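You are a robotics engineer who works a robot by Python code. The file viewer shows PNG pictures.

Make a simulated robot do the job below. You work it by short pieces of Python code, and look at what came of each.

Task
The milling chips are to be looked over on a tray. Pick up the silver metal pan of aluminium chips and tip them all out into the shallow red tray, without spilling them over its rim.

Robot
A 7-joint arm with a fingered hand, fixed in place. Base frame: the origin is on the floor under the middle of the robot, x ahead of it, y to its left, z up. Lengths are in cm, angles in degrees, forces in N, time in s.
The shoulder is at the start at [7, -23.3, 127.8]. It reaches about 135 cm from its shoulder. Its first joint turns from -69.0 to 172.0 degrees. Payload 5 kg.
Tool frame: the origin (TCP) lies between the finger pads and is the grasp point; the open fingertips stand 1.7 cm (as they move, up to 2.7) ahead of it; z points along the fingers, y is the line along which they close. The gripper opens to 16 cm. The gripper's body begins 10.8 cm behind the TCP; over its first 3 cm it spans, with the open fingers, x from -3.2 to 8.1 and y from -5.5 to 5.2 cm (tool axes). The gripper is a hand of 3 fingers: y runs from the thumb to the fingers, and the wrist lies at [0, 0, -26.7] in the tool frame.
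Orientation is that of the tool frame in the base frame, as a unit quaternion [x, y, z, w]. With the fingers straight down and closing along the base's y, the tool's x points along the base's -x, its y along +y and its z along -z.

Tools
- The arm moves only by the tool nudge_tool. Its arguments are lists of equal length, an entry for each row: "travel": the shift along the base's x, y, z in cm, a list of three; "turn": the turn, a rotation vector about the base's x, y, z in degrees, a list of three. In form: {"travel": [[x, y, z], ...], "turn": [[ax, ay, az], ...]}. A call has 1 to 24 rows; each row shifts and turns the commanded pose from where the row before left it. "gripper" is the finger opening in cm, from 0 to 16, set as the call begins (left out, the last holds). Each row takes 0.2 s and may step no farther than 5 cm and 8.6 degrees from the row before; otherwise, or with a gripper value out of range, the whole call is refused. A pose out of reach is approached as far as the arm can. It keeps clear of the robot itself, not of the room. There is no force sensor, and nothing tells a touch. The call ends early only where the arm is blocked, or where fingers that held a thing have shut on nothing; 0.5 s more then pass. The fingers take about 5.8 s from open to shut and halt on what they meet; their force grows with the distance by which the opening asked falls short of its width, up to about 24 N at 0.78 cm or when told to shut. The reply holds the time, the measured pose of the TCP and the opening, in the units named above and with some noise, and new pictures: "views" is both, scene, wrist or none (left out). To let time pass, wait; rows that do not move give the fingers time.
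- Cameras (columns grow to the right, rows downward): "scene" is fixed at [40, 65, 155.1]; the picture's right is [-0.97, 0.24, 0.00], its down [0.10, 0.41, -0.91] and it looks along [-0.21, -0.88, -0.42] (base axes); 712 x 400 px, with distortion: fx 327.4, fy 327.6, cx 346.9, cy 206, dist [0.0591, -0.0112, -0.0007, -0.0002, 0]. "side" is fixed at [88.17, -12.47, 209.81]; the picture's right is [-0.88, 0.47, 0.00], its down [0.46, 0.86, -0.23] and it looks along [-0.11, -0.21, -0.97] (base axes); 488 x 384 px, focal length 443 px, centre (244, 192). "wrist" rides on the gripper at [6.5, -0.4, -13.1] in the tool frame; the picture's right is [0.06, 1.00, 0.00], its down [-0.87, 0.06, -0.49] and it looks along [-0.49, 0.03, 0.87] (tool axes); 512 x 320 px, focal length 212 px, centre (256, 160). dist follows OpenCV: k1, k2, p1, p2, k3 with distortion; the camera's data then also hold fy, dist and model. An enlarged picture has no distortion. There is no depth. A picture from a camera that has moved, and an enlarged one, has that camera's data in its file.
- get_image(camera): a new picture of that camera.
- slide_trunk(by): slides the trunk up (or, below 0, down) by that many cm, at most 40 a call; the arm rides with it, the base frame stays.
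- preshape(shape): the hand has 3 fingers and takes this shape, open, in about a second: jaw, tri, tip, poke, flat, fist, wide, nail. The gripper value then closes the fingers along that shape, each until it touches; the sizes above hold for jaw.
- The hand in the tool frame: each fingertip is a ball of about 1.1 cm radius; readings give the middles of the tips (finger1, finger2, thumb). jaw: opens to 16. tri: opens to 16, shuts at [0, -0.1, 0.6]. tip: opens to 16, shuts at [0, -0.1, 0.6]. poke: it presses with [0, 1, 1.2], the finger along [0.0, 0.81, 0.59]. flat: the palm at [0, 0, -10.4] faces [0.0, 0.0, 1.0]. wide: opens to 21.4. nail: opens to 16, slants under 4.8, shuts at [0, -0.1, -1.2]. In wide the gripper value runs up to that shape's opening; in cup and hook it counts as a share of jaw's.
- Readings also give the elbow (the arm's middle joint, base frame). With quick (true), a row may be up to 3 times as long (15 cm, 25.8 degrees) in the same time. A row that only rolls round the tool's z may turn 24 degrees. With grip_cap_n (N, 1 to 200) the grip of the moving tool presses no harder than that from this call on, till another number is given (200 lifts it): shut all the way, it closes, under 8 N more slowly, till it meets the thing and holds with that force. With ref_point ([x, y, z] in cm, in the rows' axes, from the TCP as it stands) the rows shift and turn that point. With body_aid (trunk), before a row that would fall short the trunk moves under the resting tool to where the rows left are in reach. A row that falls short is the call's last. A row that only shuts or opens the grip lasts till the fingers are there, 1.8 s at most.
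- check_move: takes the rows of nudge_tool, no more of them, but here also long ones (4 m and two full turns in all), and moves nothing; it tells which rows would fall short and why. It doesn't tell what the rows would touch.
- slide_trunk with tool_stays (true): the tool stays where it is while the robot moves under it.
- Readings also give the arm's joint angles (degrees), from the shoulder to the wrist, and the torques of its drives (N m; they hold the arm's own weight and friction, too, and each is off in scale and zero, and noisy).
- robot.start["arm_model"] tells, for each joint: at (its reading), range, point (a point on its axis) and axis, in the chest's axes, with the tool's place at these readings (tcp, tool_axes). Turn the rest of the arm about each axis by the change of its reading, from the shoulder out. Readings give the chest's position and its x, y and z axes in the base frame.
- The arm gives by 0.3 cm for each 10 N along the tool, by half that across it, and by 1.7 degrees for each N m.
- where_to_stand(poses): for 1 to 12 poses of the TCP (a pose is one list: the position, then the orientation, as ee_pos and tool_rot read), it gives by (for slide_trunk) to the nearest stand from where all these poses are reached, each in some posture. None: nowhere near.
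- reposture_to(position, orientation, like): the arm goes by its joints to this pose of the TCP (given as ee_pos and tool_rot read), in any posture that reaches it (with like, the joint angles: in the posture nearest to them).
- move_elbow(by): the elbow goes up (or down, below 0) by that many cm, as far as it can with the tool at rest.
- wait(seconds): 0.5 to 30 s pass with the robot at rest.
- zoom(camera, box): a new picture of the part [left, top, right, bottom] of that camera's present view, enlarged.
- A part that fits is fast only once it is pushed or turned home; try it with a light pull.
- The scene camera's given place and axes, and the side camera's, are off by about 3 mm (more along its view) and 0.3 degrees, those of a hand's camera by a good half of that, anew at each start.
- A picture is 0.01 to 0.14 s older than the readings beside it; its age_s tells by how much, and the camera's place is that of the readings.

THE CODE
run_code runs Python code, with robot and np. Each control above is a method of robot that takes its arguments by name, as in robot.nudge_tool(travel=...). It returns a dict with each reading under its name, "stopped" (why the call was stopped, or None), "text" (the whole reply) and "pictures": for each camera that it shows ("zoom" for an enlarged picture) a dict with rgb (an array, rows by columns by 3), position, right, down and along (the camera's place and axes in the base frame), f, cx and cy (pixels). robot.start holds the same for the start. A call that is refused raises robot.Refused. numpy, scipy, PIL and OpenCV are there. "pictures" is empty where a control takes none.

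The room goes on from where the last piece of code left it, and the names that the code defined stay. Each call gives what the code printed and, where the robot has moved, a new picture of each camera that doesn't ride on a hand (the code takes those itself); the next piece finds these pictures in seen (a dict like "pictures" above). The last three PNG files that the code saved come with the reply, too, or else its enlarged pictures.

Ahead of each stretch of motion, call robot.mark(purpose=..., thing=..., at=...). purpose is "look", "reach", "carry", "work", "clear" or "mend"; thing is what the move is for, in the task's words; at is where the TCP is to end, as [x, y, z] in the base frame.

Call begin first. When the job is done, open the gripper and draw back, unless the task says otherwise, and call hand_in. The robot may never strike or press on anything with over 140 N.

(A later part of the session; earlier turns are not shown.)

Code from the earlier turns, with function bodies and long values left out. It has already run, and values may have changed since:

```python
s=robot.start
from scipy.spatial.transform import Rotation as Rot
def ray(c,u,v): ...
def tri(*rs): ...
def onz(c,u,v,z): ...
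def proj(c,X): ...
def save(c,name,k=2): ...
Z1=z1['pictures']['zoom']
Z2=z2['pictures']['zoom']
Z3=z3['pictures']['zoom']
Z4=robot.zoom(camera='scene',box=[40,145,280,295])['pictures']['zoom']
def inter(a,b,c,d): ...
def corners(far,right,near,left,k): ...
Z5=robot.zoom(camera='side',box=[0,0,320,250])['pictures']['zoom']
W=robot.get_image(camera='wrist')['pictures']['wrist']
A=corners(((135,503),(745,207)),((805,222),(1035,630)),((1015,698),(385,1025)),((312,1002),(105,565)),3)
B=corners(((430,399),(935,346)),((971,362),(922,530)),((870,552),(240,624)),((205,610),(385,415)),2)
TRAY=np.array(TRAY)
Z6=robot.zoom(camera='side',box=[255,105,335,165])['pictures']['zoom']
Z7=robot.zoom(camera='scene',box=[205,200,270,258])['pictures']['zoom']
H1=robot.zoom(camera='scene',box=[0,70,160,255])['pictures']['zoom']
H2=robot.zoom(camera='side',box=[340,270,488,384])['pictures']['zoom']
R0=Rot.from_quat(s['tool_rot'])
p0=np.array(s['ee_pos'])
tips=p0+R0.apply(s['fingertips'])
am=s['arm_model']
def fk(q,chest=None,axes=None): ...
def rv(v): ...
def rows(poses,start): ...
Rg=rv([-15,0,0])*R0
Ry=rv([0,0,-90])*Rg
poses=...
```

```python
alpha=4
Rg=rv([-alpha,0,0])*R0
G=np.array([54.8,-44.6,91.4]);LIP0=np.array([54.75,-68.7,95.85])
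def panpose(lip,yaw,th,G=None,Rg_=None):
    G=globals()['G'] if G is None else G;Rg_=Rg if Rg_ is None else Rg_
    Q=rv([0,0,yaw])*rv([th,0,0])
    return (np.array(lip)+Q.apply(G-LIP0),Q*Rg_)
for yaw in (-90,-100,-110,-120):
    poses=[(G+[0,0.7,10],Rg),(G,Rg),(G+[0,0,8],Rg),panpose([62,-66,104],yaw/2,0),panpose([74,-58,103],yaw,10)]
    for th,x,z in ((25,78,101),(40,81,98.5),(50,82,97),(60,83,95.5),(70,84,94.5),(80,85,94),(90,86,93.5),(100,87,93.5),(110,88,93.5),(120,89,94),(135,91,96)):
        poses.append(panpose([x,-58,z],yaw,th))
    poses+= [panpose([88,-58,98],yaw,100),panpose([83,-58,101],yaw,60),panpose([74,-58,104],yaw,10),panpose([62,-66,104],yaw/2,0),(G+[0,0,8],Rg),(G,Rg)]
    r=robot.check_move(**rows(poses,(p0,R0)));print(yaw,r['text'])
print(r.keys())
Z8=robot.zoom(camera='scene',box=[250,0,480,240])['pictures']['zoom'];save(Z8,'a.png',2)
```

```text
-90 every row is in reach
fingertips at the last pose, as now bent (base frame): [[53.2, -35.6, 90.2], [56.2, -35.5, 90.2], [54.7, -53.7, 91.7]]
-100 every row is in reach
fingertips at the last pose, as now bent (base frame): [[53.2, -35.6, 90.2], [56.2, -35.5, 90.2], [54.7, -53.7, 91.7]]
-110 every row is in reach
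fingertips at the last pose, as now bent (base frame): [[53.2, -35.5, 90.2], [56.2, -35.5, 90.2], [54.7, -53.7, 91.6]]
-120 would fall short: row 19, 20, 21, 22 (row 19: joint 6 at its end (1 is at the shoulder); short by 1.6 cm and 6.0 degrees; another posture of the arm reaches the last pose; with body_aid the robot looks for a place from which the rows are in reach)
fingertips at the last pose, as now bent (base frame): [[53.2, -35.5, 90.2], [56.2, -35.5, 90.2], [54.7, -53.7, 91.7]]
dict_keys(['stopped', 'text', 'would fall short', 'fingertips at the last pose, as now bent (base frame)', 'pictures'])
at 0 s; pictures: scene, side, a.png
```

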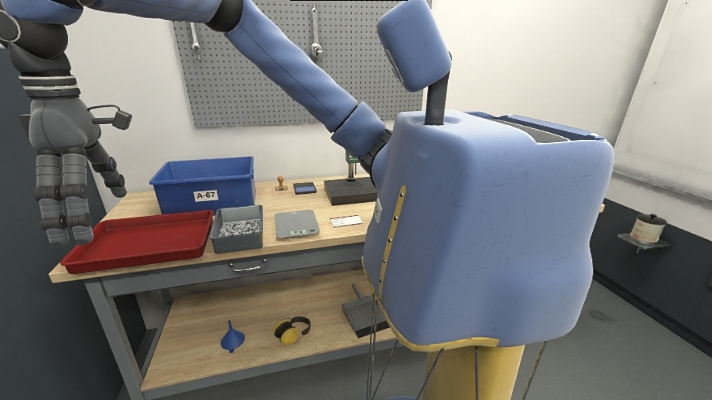

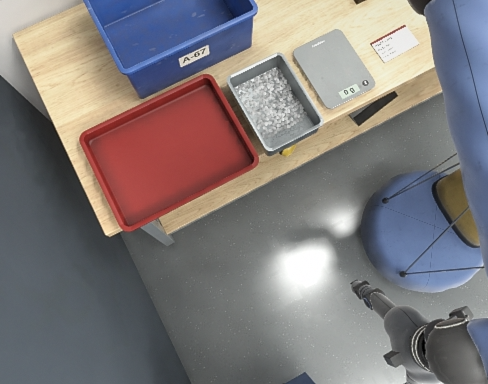

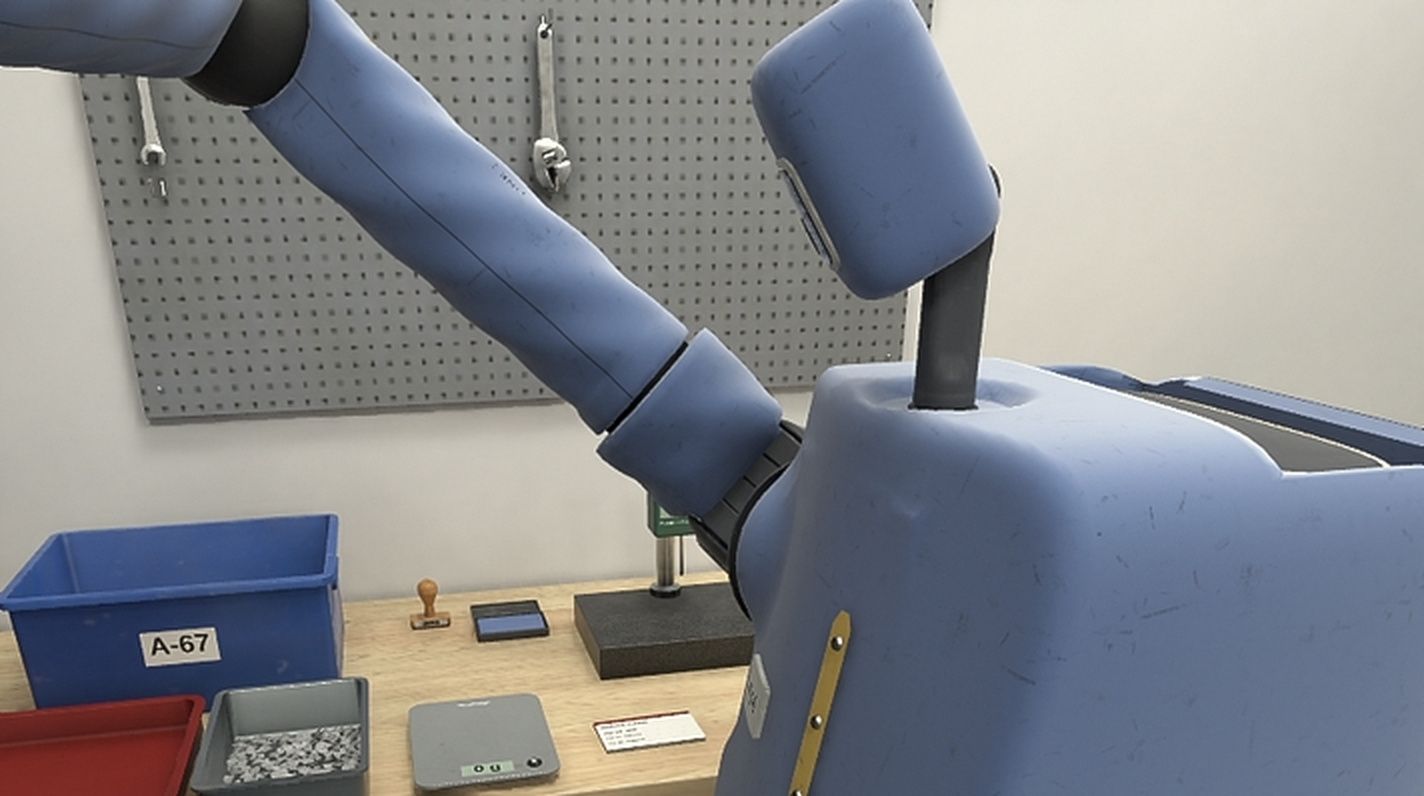

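```python
print('chips edge',onz(Z1,860/3,815/3,89.5),onz(Z1,760/3,845/3,89.5),'inner rim',onz(Z1,920/3,885/3,95.85),'outer',onz(Z1,932/3,908/3,95.85))
cmd=[p0.copy(),R0]
def go(poses,**kw):
    r=robot.nudge_tool(**rows(poses,tuple(cmd)),**kw)
    cmd[0],cmd[1]=np.array(poses[-1][0]),poses[-1][1]
    print(r['text']);print('cmd',cmd[0],cmd[1].as_quat().round(4).tolist())
    return r
def ease(n): 
    t=np.arange(1,n+1)/n;return t*t*(3-2*t)
def slerp(Ra,Rb,t): return Rot.from_rotvec((Rb*Ra.inv()).as_rotvec()*t)*Ra
P1=np.array([54.8,-43.8,102.]);C=np.array([56.5,-38,119.])
poses=[((1-t)**2*p0+2*t*(1-t)*C+t*t*P1,slerp(R0,Rg,t)) for t in ease(22)]
robot.mark(purpose='reach',thing='silver metal pan of aluminium chips',at=G.tolist())
r=go(poses,gripper=4.2,views='both')
W1=r['pictures']['wrist'];save(W1,'a.png',3)
S1=robot.zoom(camera='scene',box=[185,130,290,260])['pictures']['zoom'];save(S1,'b.png',2)
T1=robot.zoom(camera='side',box=[230,60,380,180])['pictures']['zoom'];save(T1,'c.png',2)
```

```text
chips edge [ 54.22 -48.54  89.5 ] [ 57.48 -49.14  89.5 ] inner rim [ 55.53 -43.88  95.85] outer [ 55.57 -43.08  95.85]
t: 5.6
ee_pos: [54.77, -43.71, 102.11]
tool_rot: [-0.002, 0.999, -0.034, -0.001]
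width: 4.21
shape: jaw
fingertips: [[1.51, 3.22, 0.62], [-1.46, 3.21, 0.56], [0.0, -3.28, 0.47]]
joint angles: [143.7, 60.9, -143.0, 131.0, -76.2, 13.1, 59.8]
joint torques: [27.09, -34.76, 7.02, -1.52, -0.58, -0.27, -0.25]
elbow: [26.55, -71.7, 149.35]
joints allow a turn about the tool's z of: [110.0, -230.0]
trunk travel left (down, up): [-66.8, 27.2]
chest position: [0.37, -0.54, 127.68]
chest axes: [[1.0, 0.0001, -0.0029], [0.0, 1.0, 0.0053], [0.0029, -0.0053, 1.0]]
cmd [ 54.8 -43.8 102. ] [0.0, 0.9994, -0.0349, 0.0]
at 6 s; pictures: scene, side, a.png, b.png, c.png
```

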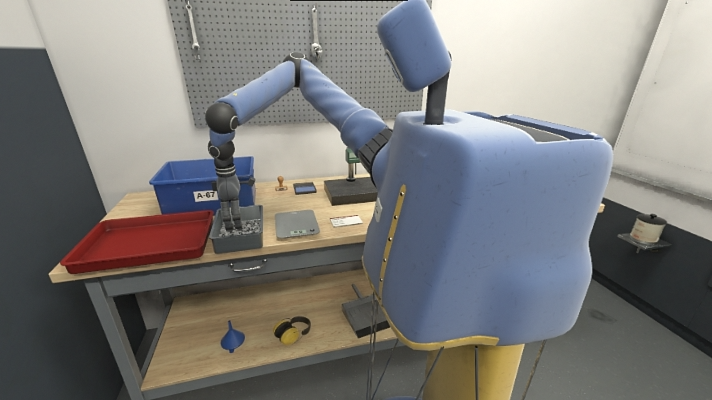

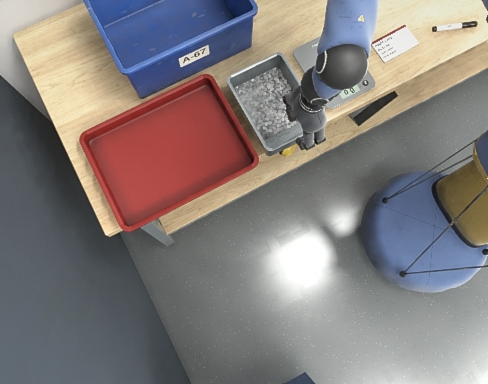

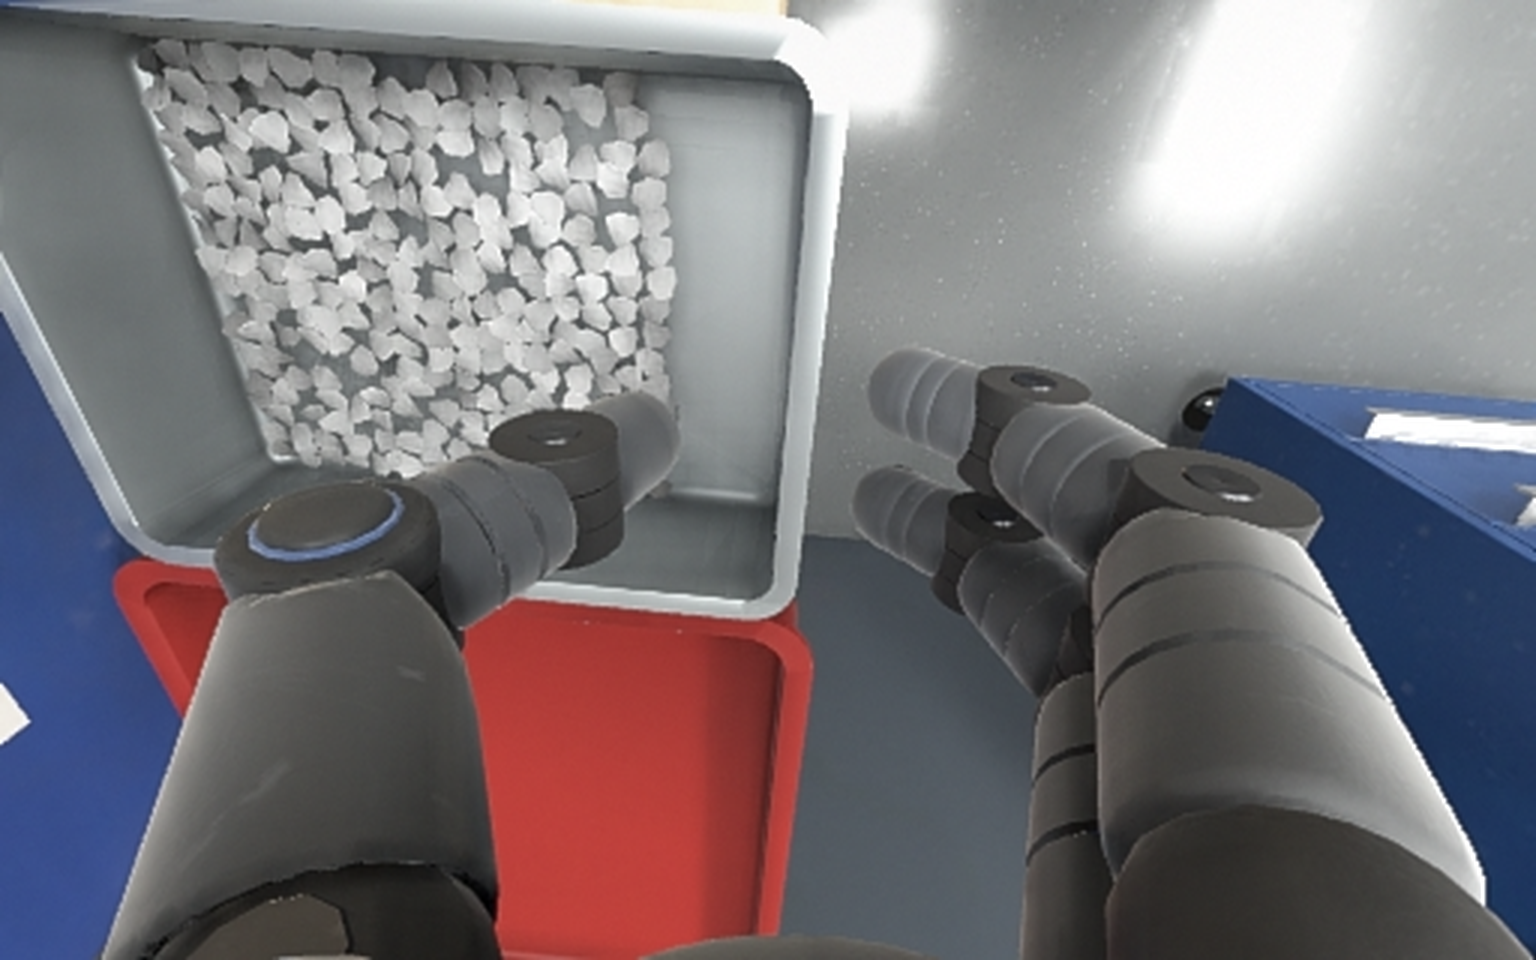

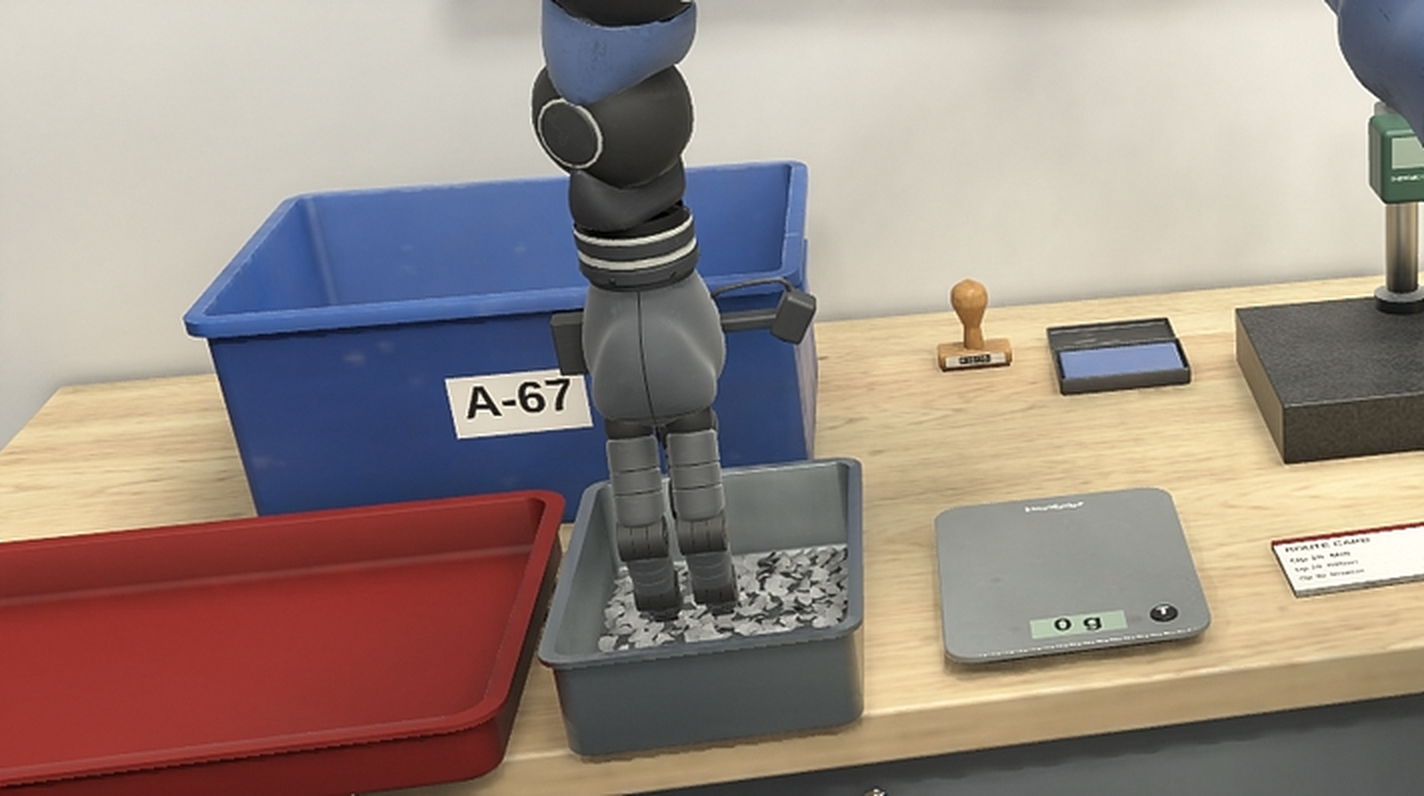

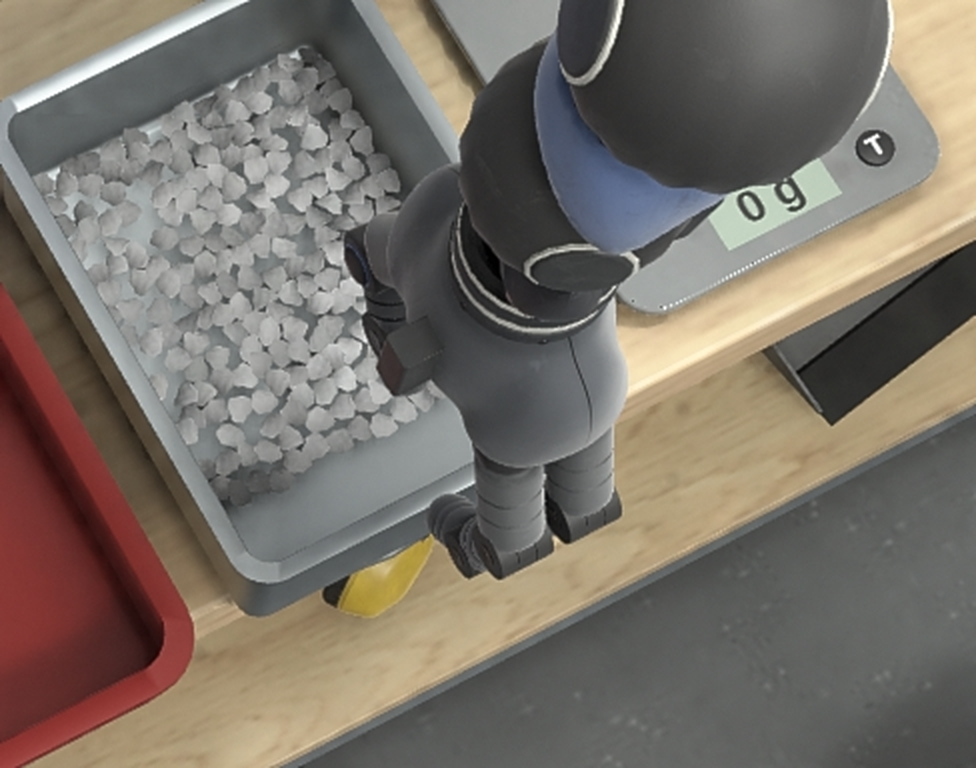

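```python
p1=np.array(r['ee_pos']);R1=Rot.from_quat(r['tool_rot'])
def toolx(c,u,v,x,p,R):
    o,d=ray(c,u,v);o=R.inv().apply(o-p);d=R.inv().apply(d);return o+d*(x-o[0])/d[0]
print('tips proj',proj(W1,p1+R1.apply(r['fingertips']))*3)
for n,uv,x in (('pip',(1222,482),2.95),('dip',(1035,381),2.8),('dip2',(1000,517),-0.17),('tm',(326,518),1.55),('ti',(553,436),1.35)):
    print(n,toolx(W1,uv[0]/3,uv[1]/3,x,p1,R1))
for n,uv,x in (('pip',(882,338),2.95),('dip',(826,271),2.8),('tm',(180,355),1.55),('ti',(210,283),1.35)):
    print('open',n,toolx(W,uv[0]/2,uv[1]/2,x,p0,R0))
for z in (95.5,95.85,96.2):
    print(z)
    for n,uv in (('near out',(846,130)),('near out',(799,575)),('near in',(811,130)),('near in',(773,570)),('+x out',(730,619)),('+x out',(530,601)),('+x out',(180,566)),('+x in',(730,602)),('-x out',(780,18)),('-x out',(570,1)),('-x in',(760,58)),('far out',(0,305)),('far out',(112,525)),('far in',(135,520))):
        print(' ',n,onz(W1,uv[0]/3,uv[1]/3,z))
print('bottom near +x corner',onz(W1,760/3,497/3,89),'far',onz(W1,275/3,458/3,89),onz(W1,138/3,55/3,89),'chips',onz(W1,675/3,280/3,89.5),'bench edge',onz(W1,785/3,5/3,88.7))
print('tray',onz(W1,812/3,670/3,93.3),onz(W1,782/3,950/3,93.3),onz(W1,115/3,590/3,93.3),onz(W1,180/3,715/3,93.3),onz(W1,140/3,561/3,93.3))
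print(tri(ray(W1,30/3,720/3),ray(Z2,276/2,166/2)),tri(ray(W1,30/3,720/3),ray(Z3,630/3,172/3)))
```

```text
tips proj [[907.72 387.74]
 [887.53 499.66]
 [624.65 433.37]]
pip [ 2.95  5.83 -5.96]
dip [ 2.8   4.84 -2.08]
dip2 [-0.17  4.92 -2.06]
tm [ 1.55 -6.   -5.86]
ti [ 1.35 -3.92 -2.58]
open pip [ 2.95  6.64 -6.54]
open dip [ 2.8   8.1  -2.83]
open tm [ 1.55 -6.54 -6.26]
open ti [ 1.35 -8.2  -2.67]
95.5
  near out [ 48.22 -42.4   95.5 ]
  near out [ 63.32 -42.29  95.5 ]
  near in [ 48.29 -43.34  95.5 ]
  near in [ 63.21 -43.31  95.5 ]
  +x out [ 65.89 -44.88  95.5 ]
  +x out [ 66.01 -53.17  95.5 ]
  +x out [ 66.04 -68.09  95.5 ]
  +x in [ 65.01 -44.91  95.5 ]
  -x out [ 45.87 -44.37  95.5 ]
  -x out [ 45.83 -49.76  95.5 ]
  -x in [ 46.74 -44.83  95.5 ]
  far out [ 55.3 -70.1  95.5]
  far out [ 64.22 -70.22  95.5 ]
  far in [ 63.85 -69.09  95.5 ]
95.85
  near out [ 48.22 -42.41  95.85]
  near out [ 63.05 -42.31  95.85]
  near in [ 48.28 -43.34  95.85]
  near in [ 62.94 -43.31  95.85]
  +x out [ 65.58 -44.85  95.85]
  +x out [ 65.7  -53.    95.85]
  +x out [ 65.72 -67.65  95.85]
  +x in [ 64.71 -44.88  95.85]
  -x out [ 45.91 -44.35  95.85]
  -x out [ 45.87 -49.64  95.85]
  -x in [ 46.77 -44.8   95.85]
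  far out [ 55.18 -69.62  95.85]
  far out [ 63.94 -69.74  95.85]
  far in [ 63.57 -68.63  95.85]
96.2
  near out [ 48.22 -42.43  96.2 ]
  near out [ 62.78 -42.32  96.2 ]
  near in [ 48.28 -43.34  96.2 ]
  near in [ 62.67 -43.3   96.2 ]
  +x out [ 65.27 -44.82  96.2 ]
  +x out [ 65.38 -52.82  96.2 ]
  +x out [ 65.4 -67.2  96.2]
  +x in [ 64.41 -44.85  96.2 ]
  -x out [ 45.95 -44.33  96.2 ]
  -x out [ 45.91 -49.53  96.2 ]
  -x in [ 46.79 -44.77  96.2 ]
  far out [ 55.05 -69.14  96.2 ]
  far out [ 63.65 -69.26  96.2 ]
  far in [ 63.29 -68.17  96.2 ]
bottom near +x corner [ 63.89 -44.32  89.  ] far [ 64.3  -68.42  89.  ] [ 47.61 -68.23  89.  ] chips [ 53.92 -48.3   89.5 ] bench edge [ 44.72 -44.67  88.7 ]
tray [ 70.5  -41.09  93.3 ] [ 96.37 -40.48  93.3 ] [ 69.96 -74.89  93.3 ] [ 78.77 -75.15  93.3 ] [ 67.97 -72.78  93.3 ]
(array([ 71.83, -73.4 ,  98.78]), [np.float64(0.44), np.float64(0.44)]) (array([ 74.25, -76.28,  97.6 ]), [np.float64(0.18), np.float64(0.18)])
at 6 s; pictures: none, as the robot has not moved
```

```python
from scipy.optimize import least_squares
def adj(c,v):
    M=np.array([c['right'],c['down'],c['along']]).T
    M2=M@Rot.from_rotvec(np.radians(v[3:])).as_matrix()
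    d=dict(c);d['position']=c['position']+M@v[:3];d['right'],d['down'],d['along']=M2.T;return d
def px(u,v,k): return ((u+.5)/k-.5,(v+.5)/k-.5)
# line observations: (group,cam,k,[(edge,u,v)])
L=[(1,Z1,3,[('pf',320,325),('pf',752,120),('pm',812,135),('pm',1175,730),('pn',1150,795),('pn',708,1020),('pp',640,1005),('pp',292,395)]),
(0,Z2,2,[('pf',520,233),('pf',895,197),('pm',932,210),('pm',933,460),('pn',900,478),('pn',450,532),('pp',408,515),('pp',482,250)]),
(2,W1,3,[('pn',846,130),('pn',799,575),('pp',730,619),('pp',530,601),('pp',180,566),('pm',780,18),('pm',570,1),('pf',0,305),('pf',112,525),('tn',812,670),('tn',782,950),('tf',115,590),('tf',180,715)]),
(1,Z3,3,[('tf',135,503),('tf',745,207),('tm',805,222),('tm',1035,630),('tn',1015,698),('tn',385,1025),('tp',312,1002),('tp',105,565)]),
(0,Z4,2,[('tf',430,399),('tf',935,346),('tm',971,362),('tm',922,530),('tn',870,552),('tn',240,624),('tp',205,610),('tp',385,415)])]
PT=[[(0,H1,2,464,518),(2,W,2,882,338)],[(0,H1,2,481,637),(2,W,2,826,271)],[(0,H1,2,586,402),(2,W,2,180,355)],[(0,H1,2,620,472),(2,W,2,210,283)],
[(2,W1,3,30,720),(0,Z2,2,276,166),(1,Z3,3,630,172)]]
KN=[(tips[2],1,H2,2,112,128),(tips[2],0,H1,2,607,516),(tips[0],0,H1,2,463,712),(tips[1],0,H1,2,363,720),
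(p1+R1.apply([1.51,3.22,.62]),2,W1,3,912,390),(p1+R1.apply([-1.46,3.21,.56]),2,W1,3,892,502),(p1+R1.apply([0,-3.28,.47]),2,W1,3,636,434),(p1+R1.apply([-1.46,3.21,.56]),1,T1,2,450,517)]
def edge(e,P):
    b=P[:6] if e[0]=='p' else P[6:]
    cx,cy,z,w,l,a=b;ex=np.array([np.cos(np.radians(a)),np.sin(np.radians(a)),0]);ey=np.cross([0,0,1],ex);c=np.array([cx,cy,z])
    return {'f':(c-ey*l/2,ex),'n':(c+ey*l/2,ex),'p':(c+ex*w/2,ey),'m':(c-ex*w/2,ey)}[e[1]]
def res(x):
    V=x[:18].reshape(3,6);P=x[18:30];Q=x[30:].reshape(-1,3);o=[]
    o+=list((V/np.array([[.3,.3,.6,.3,.3,.3]]*2+[[.17,.17,.35,.2,.2,.2]])).ravel())
    for g,c,k,ob in L:
        c=adj(c,V[g])
        for e,u,v in ob:
            a,d=edge(e,P);q=proj(c,np.array([a,a+d]));n=q[1]-q[0];n/=np.linalg.norm(n);w=np.array(px(u,v,k))-q[0]
            o.append((n[0]*w[1]-n[1]*w[0])/1.)
    for X,ob in zip(Q,PT):
        for g,c,k,u,v in ob:o+=list((proj(adj(c,V[g]),X)[0]-px(u,v,k))/1.)
    for X,g,c,k,u,v in KN:o+=list((proj(adj(c,V[g]),X)[0]-px(u,v,k))/2.5)
    return np.array(o)
x0=np.r_[np.zeros(18),54.8,-56,96,18.4,25.2,0,87,-58,93.3,42,32,0,np.ravel([tri(*[ray(c,*px(u,v,k)) for g,c,k,u,v in ob])[0] for ob in PT])]
sol=least_squares(res,x0,loss='soft_l1');V=sol.x[:18].reshape(3,6)
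print(V,sol.x[18:24],sol.x[24:30],sol.fun,sep='\n')
print(R0.inv().apply(sol.x[30:42].reshape(-1,3)-p0))
def t3(*ob): return tri(*[ray(adj(c,V[g]),*px(u,v,k)) for g,c,k,u,v in ob])
print('bench corner',t3((1,Z3,3,236,1044),(0,Z4,2,146,674)))
print('pan bottom',t3((1,Z1,3,680,1072),(0,Z2,2,490,682)),t3((1,Z1,3,1105,860),(0,Z2,2,905,630)))
print('inner far corner',t3((2,W1,3,138,55),(1,Z1,3,745,250)),t3((2,W1,3,275,458),(0,Z2,2,536,381)))
print('bin',t3((1,Z5,3,572,335),(0,Z4,2,645,200)))
W1a=adj(W1,V[2])
for n,uv,x in (('pip',(1222,482),2.8),('dip',(1035,381),2.7),('dip2',(1000,517),-0.27),('tm',(326,518),1.45),('ti',(553,436),1.25)):
    print(n,toolx(W1a,uv[0]/3,uv[1]/3,x,p1,R1))
```

```text
[[-0.04 -0.02  0.65  0.09 -0.57  0.02]
 [ 0.15  0.01 -0.03  0.06  0.29 -0.07]
 [-0.08 -0.1   0.25  0.07  0.04  0.13]]
[ 55.12 -55.06  97.12  18.1   25.01   0.02]
[ 86.93 -56.91  94.57  41.45  31.51   0.33]
[-0.15 -0.06  1.09  0.31 -1.91  0.06  0.49  0.03 -0.05  0.19  0.98 -0.22
 -0.47 -0.6   0.72  0.35  0.22  0.64  0.02 -0.84 -0.71  0.13  0.54  0.6
  0.39 -0.06  0.28  0.35  0.31  0.14 -0.18 -1.81 -1.03  0.24  0.05 -0.53
 -0.1   0.45  0.26  0.33 -0.4  -0.12  0.76  0.86 -1.36 -0.57  1.01 -0.21
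  0.15 -0.59  0.71 -0.15 -0.21  0.6  -0.24 -1.01  0.71 -0.03 -0.05 -0.49
  1.36 -0.41  0.07  0.31  0.17  0.03  0.25 -0.12 -0.04 -0.02 -0.13 -0.76
 -0.14 -0.08 -0.39 -0.15  0.   -0.03 -0.1  -0.04  0.56  0.11  0.43  0.08
 -0.4  -0.16 -0.01  1.11  0.37  0.48  0.16  0.72  0.39  0.26  0.28  0.16
  0.48 -1.32  0.67  0.01  0.27]
[[ 2.59  7.16 -5.71]
 [ 2.54  8.55 -1.91]
 [ 1.26 -6.99 -5.56]
 [ 1.07 -8.72 -1.79]]
bench corner (array([112.87, -44.97,  89.75]), [np.float64(0.02), np.float64(0.02)])
pan bottom (array([ 62.54, -43.48,  90.12]), [np.float64(0.14), np.float64(0.14)]) (array([ 47.77, -43.17,  90.46]), [np.float64(0.05), np.float64(0.05)])
inner far corner (array([ 47.53, -66.7 ,  90.46]), [np.float64(0.08), np.float64(0.08)]) (array([ 63.08, -66.69,  90.63]), [np.float64(0.05), np.float64(0.05)])
bin (array([ 88.17, -75.1 , 108.11]), [np.float64(0.12), np.float64(0.12)])
pip [ 2.8   5.94 -5.48]
dip [ 2.7   4.86 -1.62]
dip2 [-0.27  4.9  -1.68]
tm [ 1.45 -6.17 -5.46]
ti [ 1.25 -4.05 -2.14]
at 6 s; pictures: none, as the robot has not moved
```

```python
alpha=20
Rg=rv([-alpha,0,0])*R0
G=np.array([55.1,-43.1,92.6]);LIP0=np.array([55.12,-67.56,97.12])
def pp(lip,yaw,th,lag=0):
    Q=rv([0,0,yaw])*rv([th,0,0])
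    return (np.array(lip)+Q.apply(G-LIP0),Q*rv([lag,0,0])*Rg)
for yaw in (-90,-100,-110):
    poses=[(G,Rg),(G+[0,0,8],Rg),pp([62,-65,105],yaw/2,0),pp([72,-57,104],yaw,10)]
    for th,x,z,lag in ((25,76,102,0),(40,80,99.5,0),(50,82,98,0),(60,83,96.5,3),(70,84,95.5,8),(80,85,95,14),(90,86,95,20),(100,87,95,26),(110,87,95,32),(120,87,96.5,37),(130,86,100,42)):
        poses.append(pp([x,-57,z],yaw,th,lag))
    poses+= [pp([87,-57,100],yaw,100,26),pp([83,-57,102],yaw,60,3),pp([72,-57,105],yaw,10),pp([62,-65,105],yaw/2,0),(G+[0,0,8],Rg),(G,Rg)]
    print(yaw,robot.check_move(**rows(poses,tuple(cmd)))['text'])
```

```text
-90 would fall short: row 4, 18, 19 (row 4: joint 3, 5 at its end (1 is at the shoulder); short by 5.7 cm and 13.0 degrees; another posture of the arm reaches the last pose; with body_aid the robot looks for a place from which the rows are in reach)
fingertips at the last pose, as now bent (base frame): [[53.5, -40.1, 91.1], [56.5, -40.1, 91.1], [55.0, -46.2, 93.4]]
-100 would fall short: row 4, 18, 19 (row 4: joint 3, 5 at its end (1 is at the shoulder); short by 9.2 cm and 23.0 degrees; another posture of the arm reaches the last pose; with body_aid the robot looks for a place from which the rows are in reach)
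fingertips at the last pose, as now bent (base frame): [[53.5, -40.1, 91.1], [56.5, -40.1, 91.1], [55.0, -46.2, 93.4]]
-110 would fall short: row 4, 5, 18, 19 (row 4: joint 3, 5 at its end (1 is at the shoulder); short by 13.5 cm and 37.0 degrees; another posture of the arm reaches the last pose; with body_aid the robot looks for a place from which the rows are in reach)
fingertips at the last pose, as now bent (base frame): [[53.5, -40.1, 91.1], [56.5, -40.1, 91.1], [55.0, -46.2, 93.4]]
at 6 s; pictures: scene, side
```

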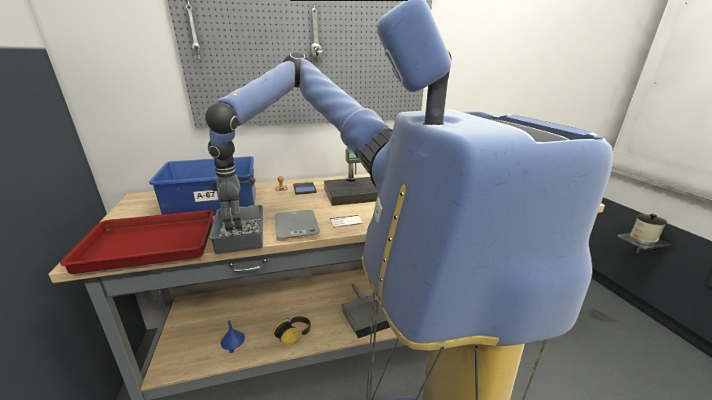

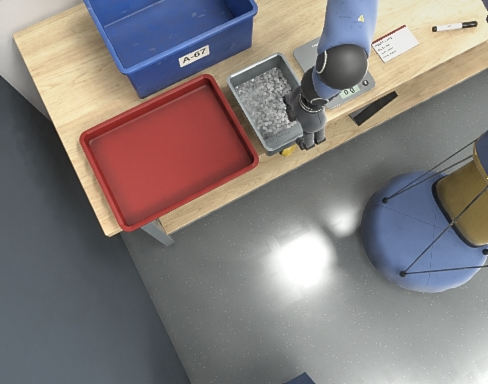

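```python
def path(Y,tail=True):
    K=[([62,-66,105],Y[0],0,0),([72,-62,104],Y[1],10,0),([77,-60,102],Y[2],25,0),([80,-58,99.5],Y[3],40,0),([82,-57,98],Y[4],50,0),([83,-57,96.5],Y[5],60,3)]
    for th,x,z,lag in ((70,84,95.5,8),(90,86,95,20),(110,87,95,32),(130,86,100,42)):K.append(([x,-57,z],Y[6],th,lag))
    P=[(G,Rg),(G+[0,0,8],Rg)]+[pp(*k) for k in K]
    return P+P[-2::-1]
for Y in ((-30,-60,-70,-80,-85,-90,-90),(-30,-55,-65,-70,-75,-80,-80),(-30,-60,-75,-90,-90,-90,-90),(-25,-45,-55,-60,-65,-70,-70)):
    print(Y,robot.check_move(**rows(path(Y),tuple(cmd)))['text'].split('\n')[0])
lo=np.array(am['range'])[:,0];hi=np.array(am['range'])[:,1]
def ik(p,R,q0,w=0.02):
    def f(q):
        a,b,_=fk(q);return np.r_[a-p,np.degrees((b*R.inv()).as_rotvec())*.5,w*(q-q0)]
    so=least_squares(f,np.clip(q0,lo+.01,hi-.01),bounds=(lo,hi));return so.x,np.linalg.norm(so.fun[:6])
def sim(P,q,start,n=5):
    pa,Ra=start;q=np.array(q,float)
    for i,(p,R) in enumerate(P):
        for t in np.arange(1,n+1)/n:q,e=ik(pa+(p-pa)*t,slerp(Ra,R,t),q)
        pts=fk(q)[2];print(i+1,q.round(0),round(e,2),'elbow',pts[3].round(0),'wrist',pts[5].round(0));pa,Ra=p,R
sim(path((-30,-60,-70,-80,-85,-90,-90))[:12],r['joint angles'],cmd)
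```

```text
(-30, -60, -70, -80, -85, -90, -90) every row is in reach
(-30, -55, -65, -70, -75, -80, -80) every row is in reach
(-30, -60, -75, -90, -90, -90, -90) every row is in reach
(-25, -45, -55, -60, -65, -70, -70) every row is in reach
1 [ 129.   47. -145.  132.  -75.   -2.   73.] 0.01 elbow [ 40. -63. 150.] wrist [ 55. -34. 118.]
2 [ 137.   48. -143.  133.  -79.    6.   71.] 0.0 elbow [ 36. -63. 155.] wrist [ 55. -34. 126.]
3 [ 125.   36. -141.   97.  -80.   21.   77.] 0.01 elbow [ 47. -55. 152.] wrist [ 79. -37. 126.]
4 [ 114.   26. -142.   52.  -82.   40.   76.] 0.04 elbow [ 55. -46. 146.] wrist [ 97. -47. 130.]
5 [ 115.   31. -135.   51.  -74.   36.   87.] 0.01 elbow [ 53. -50. 146.] wrist [ 97. -53. 135.]
6 [ 118.   43. -126.   64.  -64.   22.  104.] 0.01 elbow [ 46. -60. 146.] wrist [ 92. -56. 137.]
7 [ 120.   51. -123.   74.  -58.   11.  112.] 0.01 elbow [ 41. -65. 145.] wrist [ 88. -56. 137.]
8 [ 122.   60. -121.   87.  -49.   -4.  117.] 0.01 elbow [ 34. -70. 142.] wrist [ 81. -57. 135.]
9 [ 122.   70. -121.   99.  -35.  -16.  114.] 0.01 elbow [ 27. -75. 138.] wrist [ 74. -57. 131.]
10 [ 112.   82. -126.  112.   15.  -29.   87.] 0.03 elbow [ 18. -79. 130.] wrist [ 64. -57. 120.]
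11 [  92.   75. -131.  108.   77.  -18.   65.] 0.02 elbow [ 24. -77. 126.] wrist [ 60. -57. 105.]
12 [ 26.  66. -53. 101.  84.  13.  58.] 0.03 elbow [ 20. -73. 106.] wrist [ 61. -57.  98.]
at 6 s; pictures: scene, side
```

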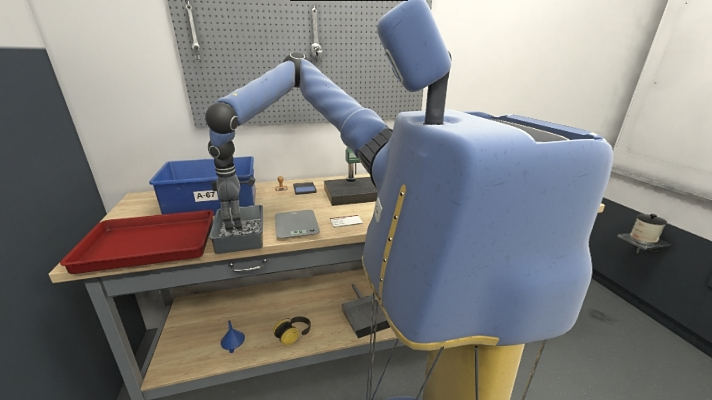

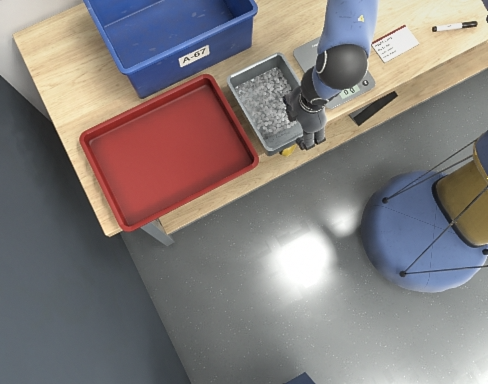

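```python
pa,Ra=cmd[0].copy(),cmd[1]
C=np.array([55.1,-42.6,99.])
poses=[((1-t)**2*pa+2*t*(1-t)*C+t*t*G,slerp(Ra,Rg,t)) for t in ease(8)]
robot.mark(purpose='reach',thing='silver metal pan of aluminium chips',at=G.tolist())
r=go(poses,views='wrist');save(r['pictures']['wrist'],'a.png',3);rpre=r
if r['stopped'] is None and np.linalg.norm(np.array(r['ee_pos'])-G)<0.6:
    r=go([(G,Rg)]*2,gripper=0,views='wrist');rg=r;W2=r['pictures']['wrist'];save(W2,'b.png',3)
    S2=robot.zoom(camera='scene',box=[190,185,290,265])['pictures']['zoom'];save(S2,'c.png',2)
```

```text
t: 7.6
ee_pos: [55.18, -43.05, 92.69]
tool_rot: [0.001, 0.985, -0.173, 0.001]
width: 4.21
shape: jaw
fingertips: [[1.51, 3.22, 0.62], [-1.46, 3.21, 0.56], [0.0, -3.28, 0.47]]
joint angles: [129.2, 46.1, -144.9, 132.4, -74.5, -1.6, 74.3]
joint torques: [34.8, -22.0, 5.04, 0.77, -1.36, -0.34, -0.32]
elbow: [40.15, -62.26, 150.66]
joints allow a turn about the tool's z of: [90.0, -240.0]
trunk travel left (down, up): [-66.8, 27.2]
chest position: [0.48, -0.44, 127.74]
chest axes: [[1.0, 0.0, -0.0037], [0.0, 1.0, 0.0046], [0.0037, -0.0046, 1.0]]
cmd [ 55.1 -43.1  92.6] [0.0, 0.9848, -0.1736, 0.0]
t: 10.0
ee_pos: [55.06, -43.13, 92.7]
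tool_rot: [0.0, 0.985, -0.171, 0.001]
width: 0.09
shape: jaw
fingertips: [[1.48, 1.05, 0.64], [-1.48, 0.99, 0.6], [0.05, -1.19, 0.41]]
joint angles: [129.2, 46.4, -144.9, 132.4, -74.4, -1.6, 74.0]
joint torques: [36.94, -22.53, 5.44, 1.09, -1.38, -0.44, -0.32]
elbow: [40.14, -62.67, 150.83]
joints allow a turn about the tool's z of: [90.0, -240.0]
trunk travel left (down, up): [-66.8, 27.2]
chest position: [0.49, -0.46, 127.73]
chest axes: [[1.0, 0.0, -0.0037], [0.0, 1.0, 0.0048], [0.0037, -0.0048, 1.0]]
cmd [ 55.1 -43.1  92.6] [0.0, 0.9848, -0.1736, 0.0]
at 10 s; pictures: scene, side, a.png, b.png, c.png
```

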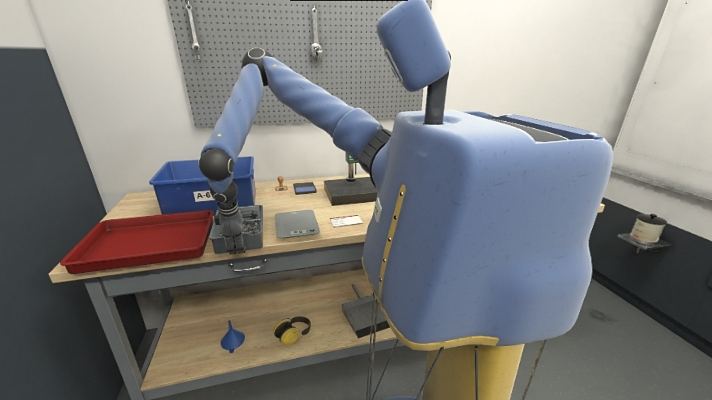

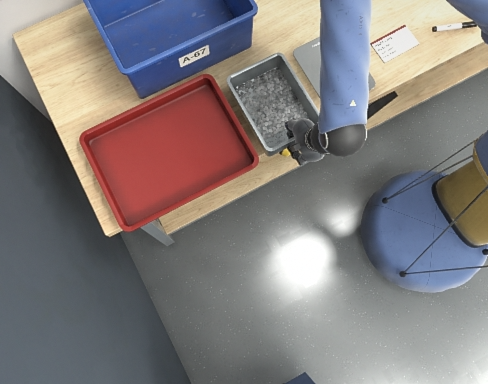

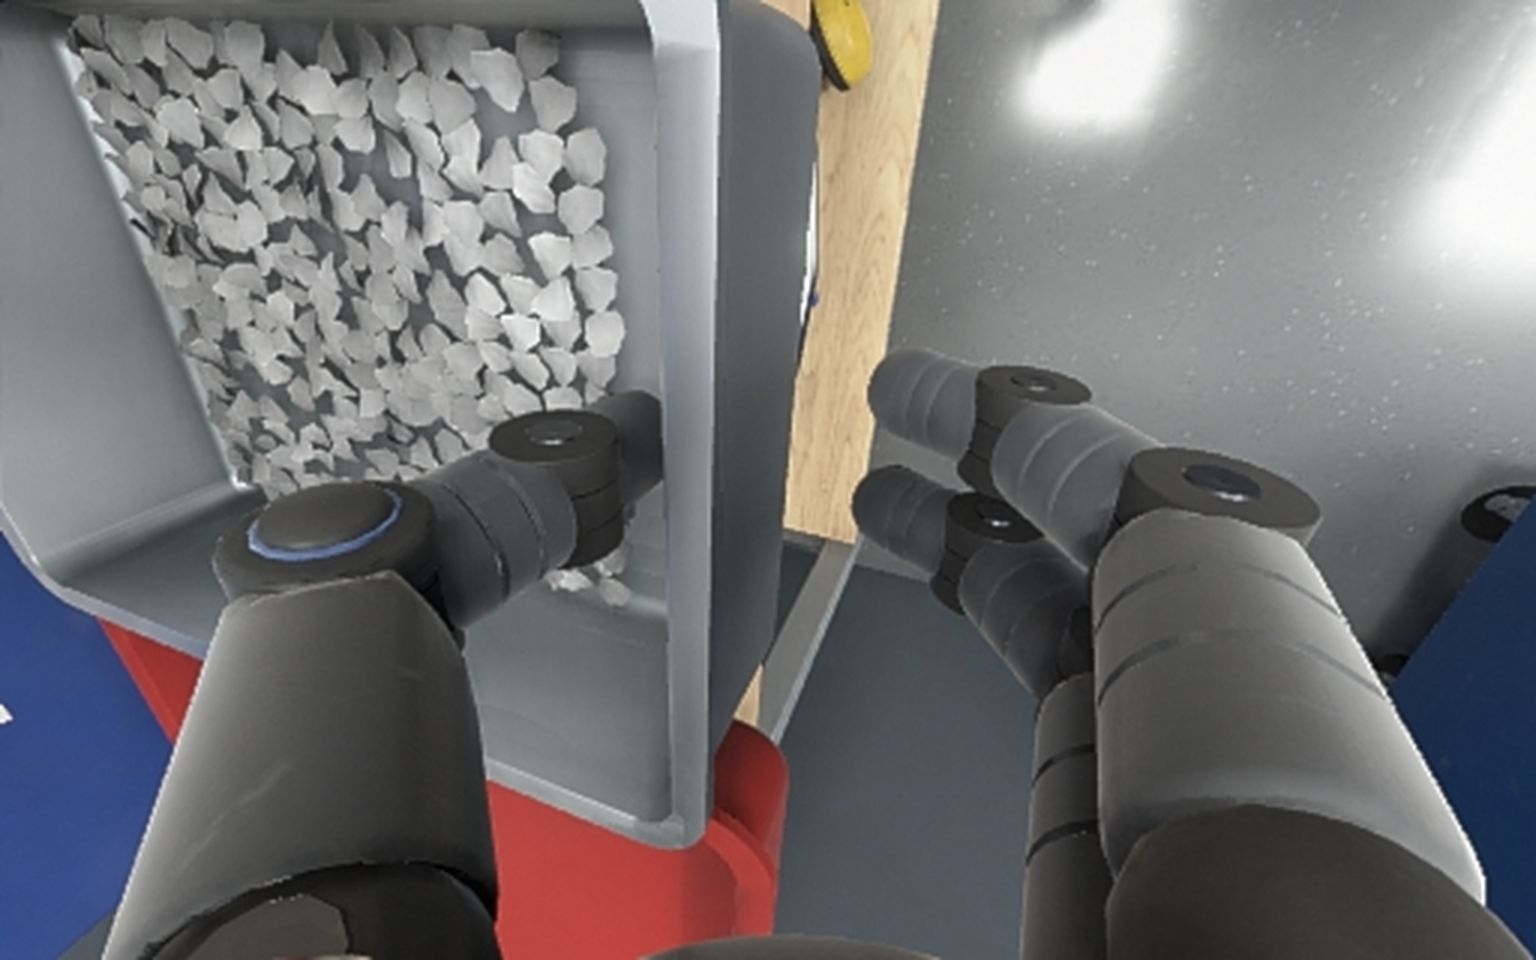

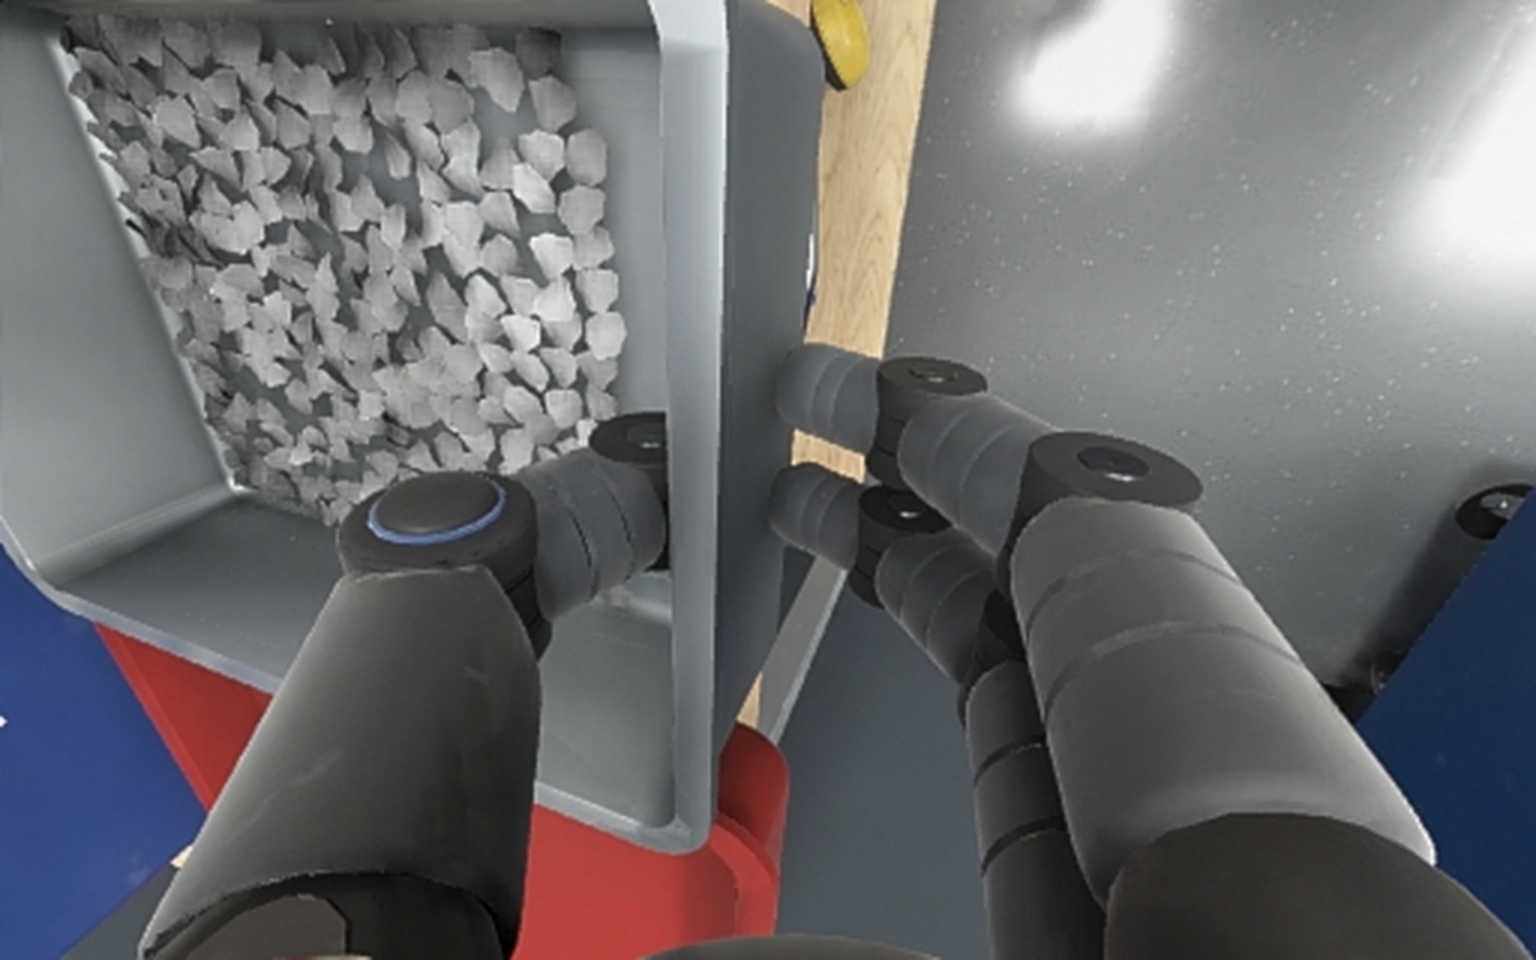

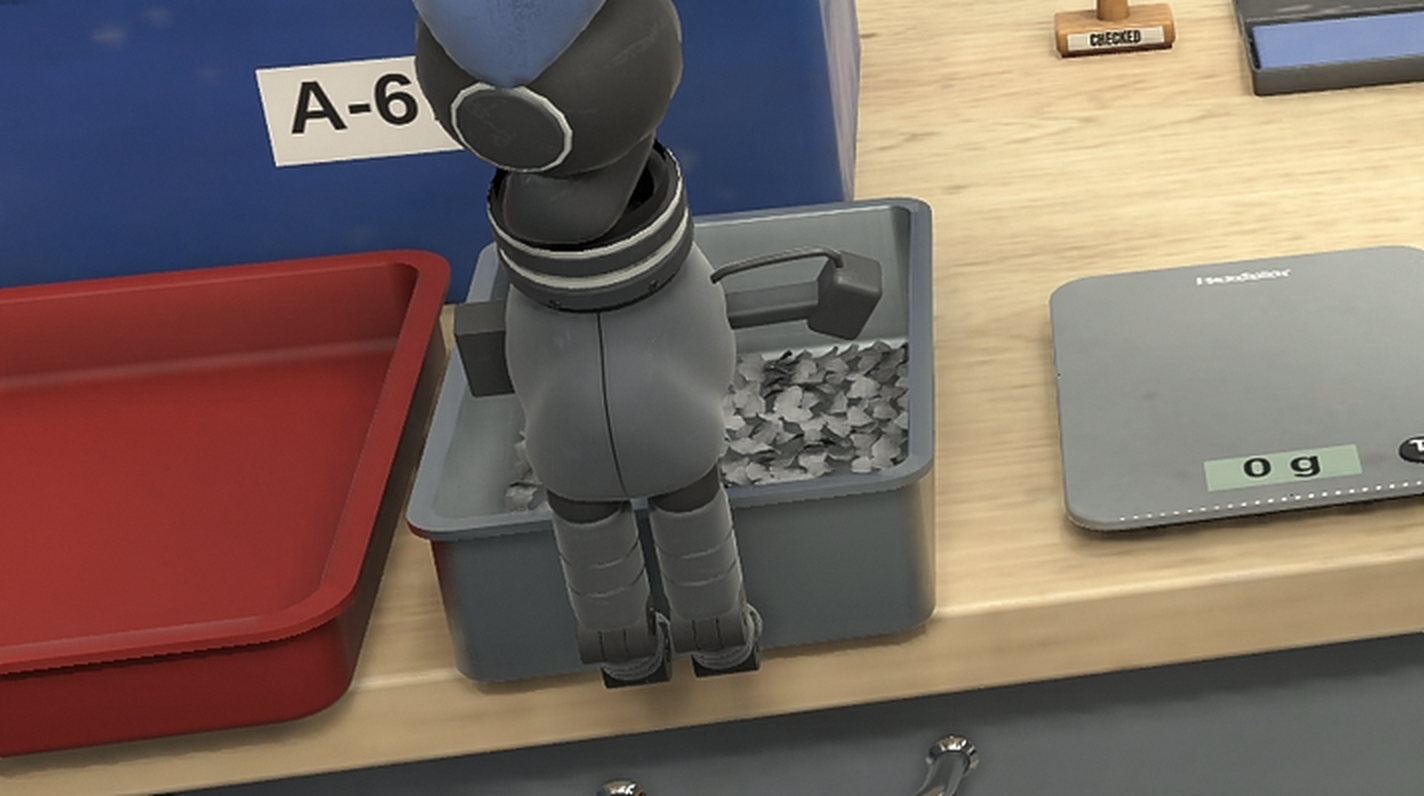

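```python
robot.mark(purpose='carry',thing='silver metal pan of aluminium chips',at=(G+[0,0,7]).tolist())
r=go([(G+[0,0,7*t],Rg) for t in ease(7)],views='wrist');W3=r['pictures']['wrist'];save(W3,'a.png',3)
S3=robot.zoom(camera='scene',box=[190,175,290,255])['pictures']['zoom'];save(S3,'b.png',2)
T3=robot.zoom(camera='side',box=[215,40,335,165])['pictures']['zoom'];save(T3,'c.png',3)
```

```text
t: 12.1
ee_pos: [54.94, -43.03, 99.76]
tool_rot: [0.0, 0.985, -0.173, -0.001]
width: 0.08
shape: jaw
fingertips: [[1.48, 1.05, 0.64], [-1.48, 0.99, 0.6], [-0.02, -1.2, 0.46]]
joint angles: [136.9, 46.9, -143.3, 133.6, -78.2, 5.8, 72.3]
joint torques: [34.96, -24.91, 5.34, -1.33, -2.16, -0.62, -0.35]
elbow: [36.91, -62.83, 154.86]
joints allow a turn about the tool's z of: [100.0, -240.0]
trunk travel left (down, up): [-66.8, 27.2]
chest position: [0.46, -0.7, 127.53]
chest axes: [[1.0, 0.0001, -0.0035], [-0.0001, 1.0, 0.005], [0.0035, -0.005, 1.0]]
cmd [ 55.1 -43.1  99.6] [0.0, 0.9848, -0.1736, 0.0]
at 12 s; pictures: scene, side, a.png, b.png, c.png
```

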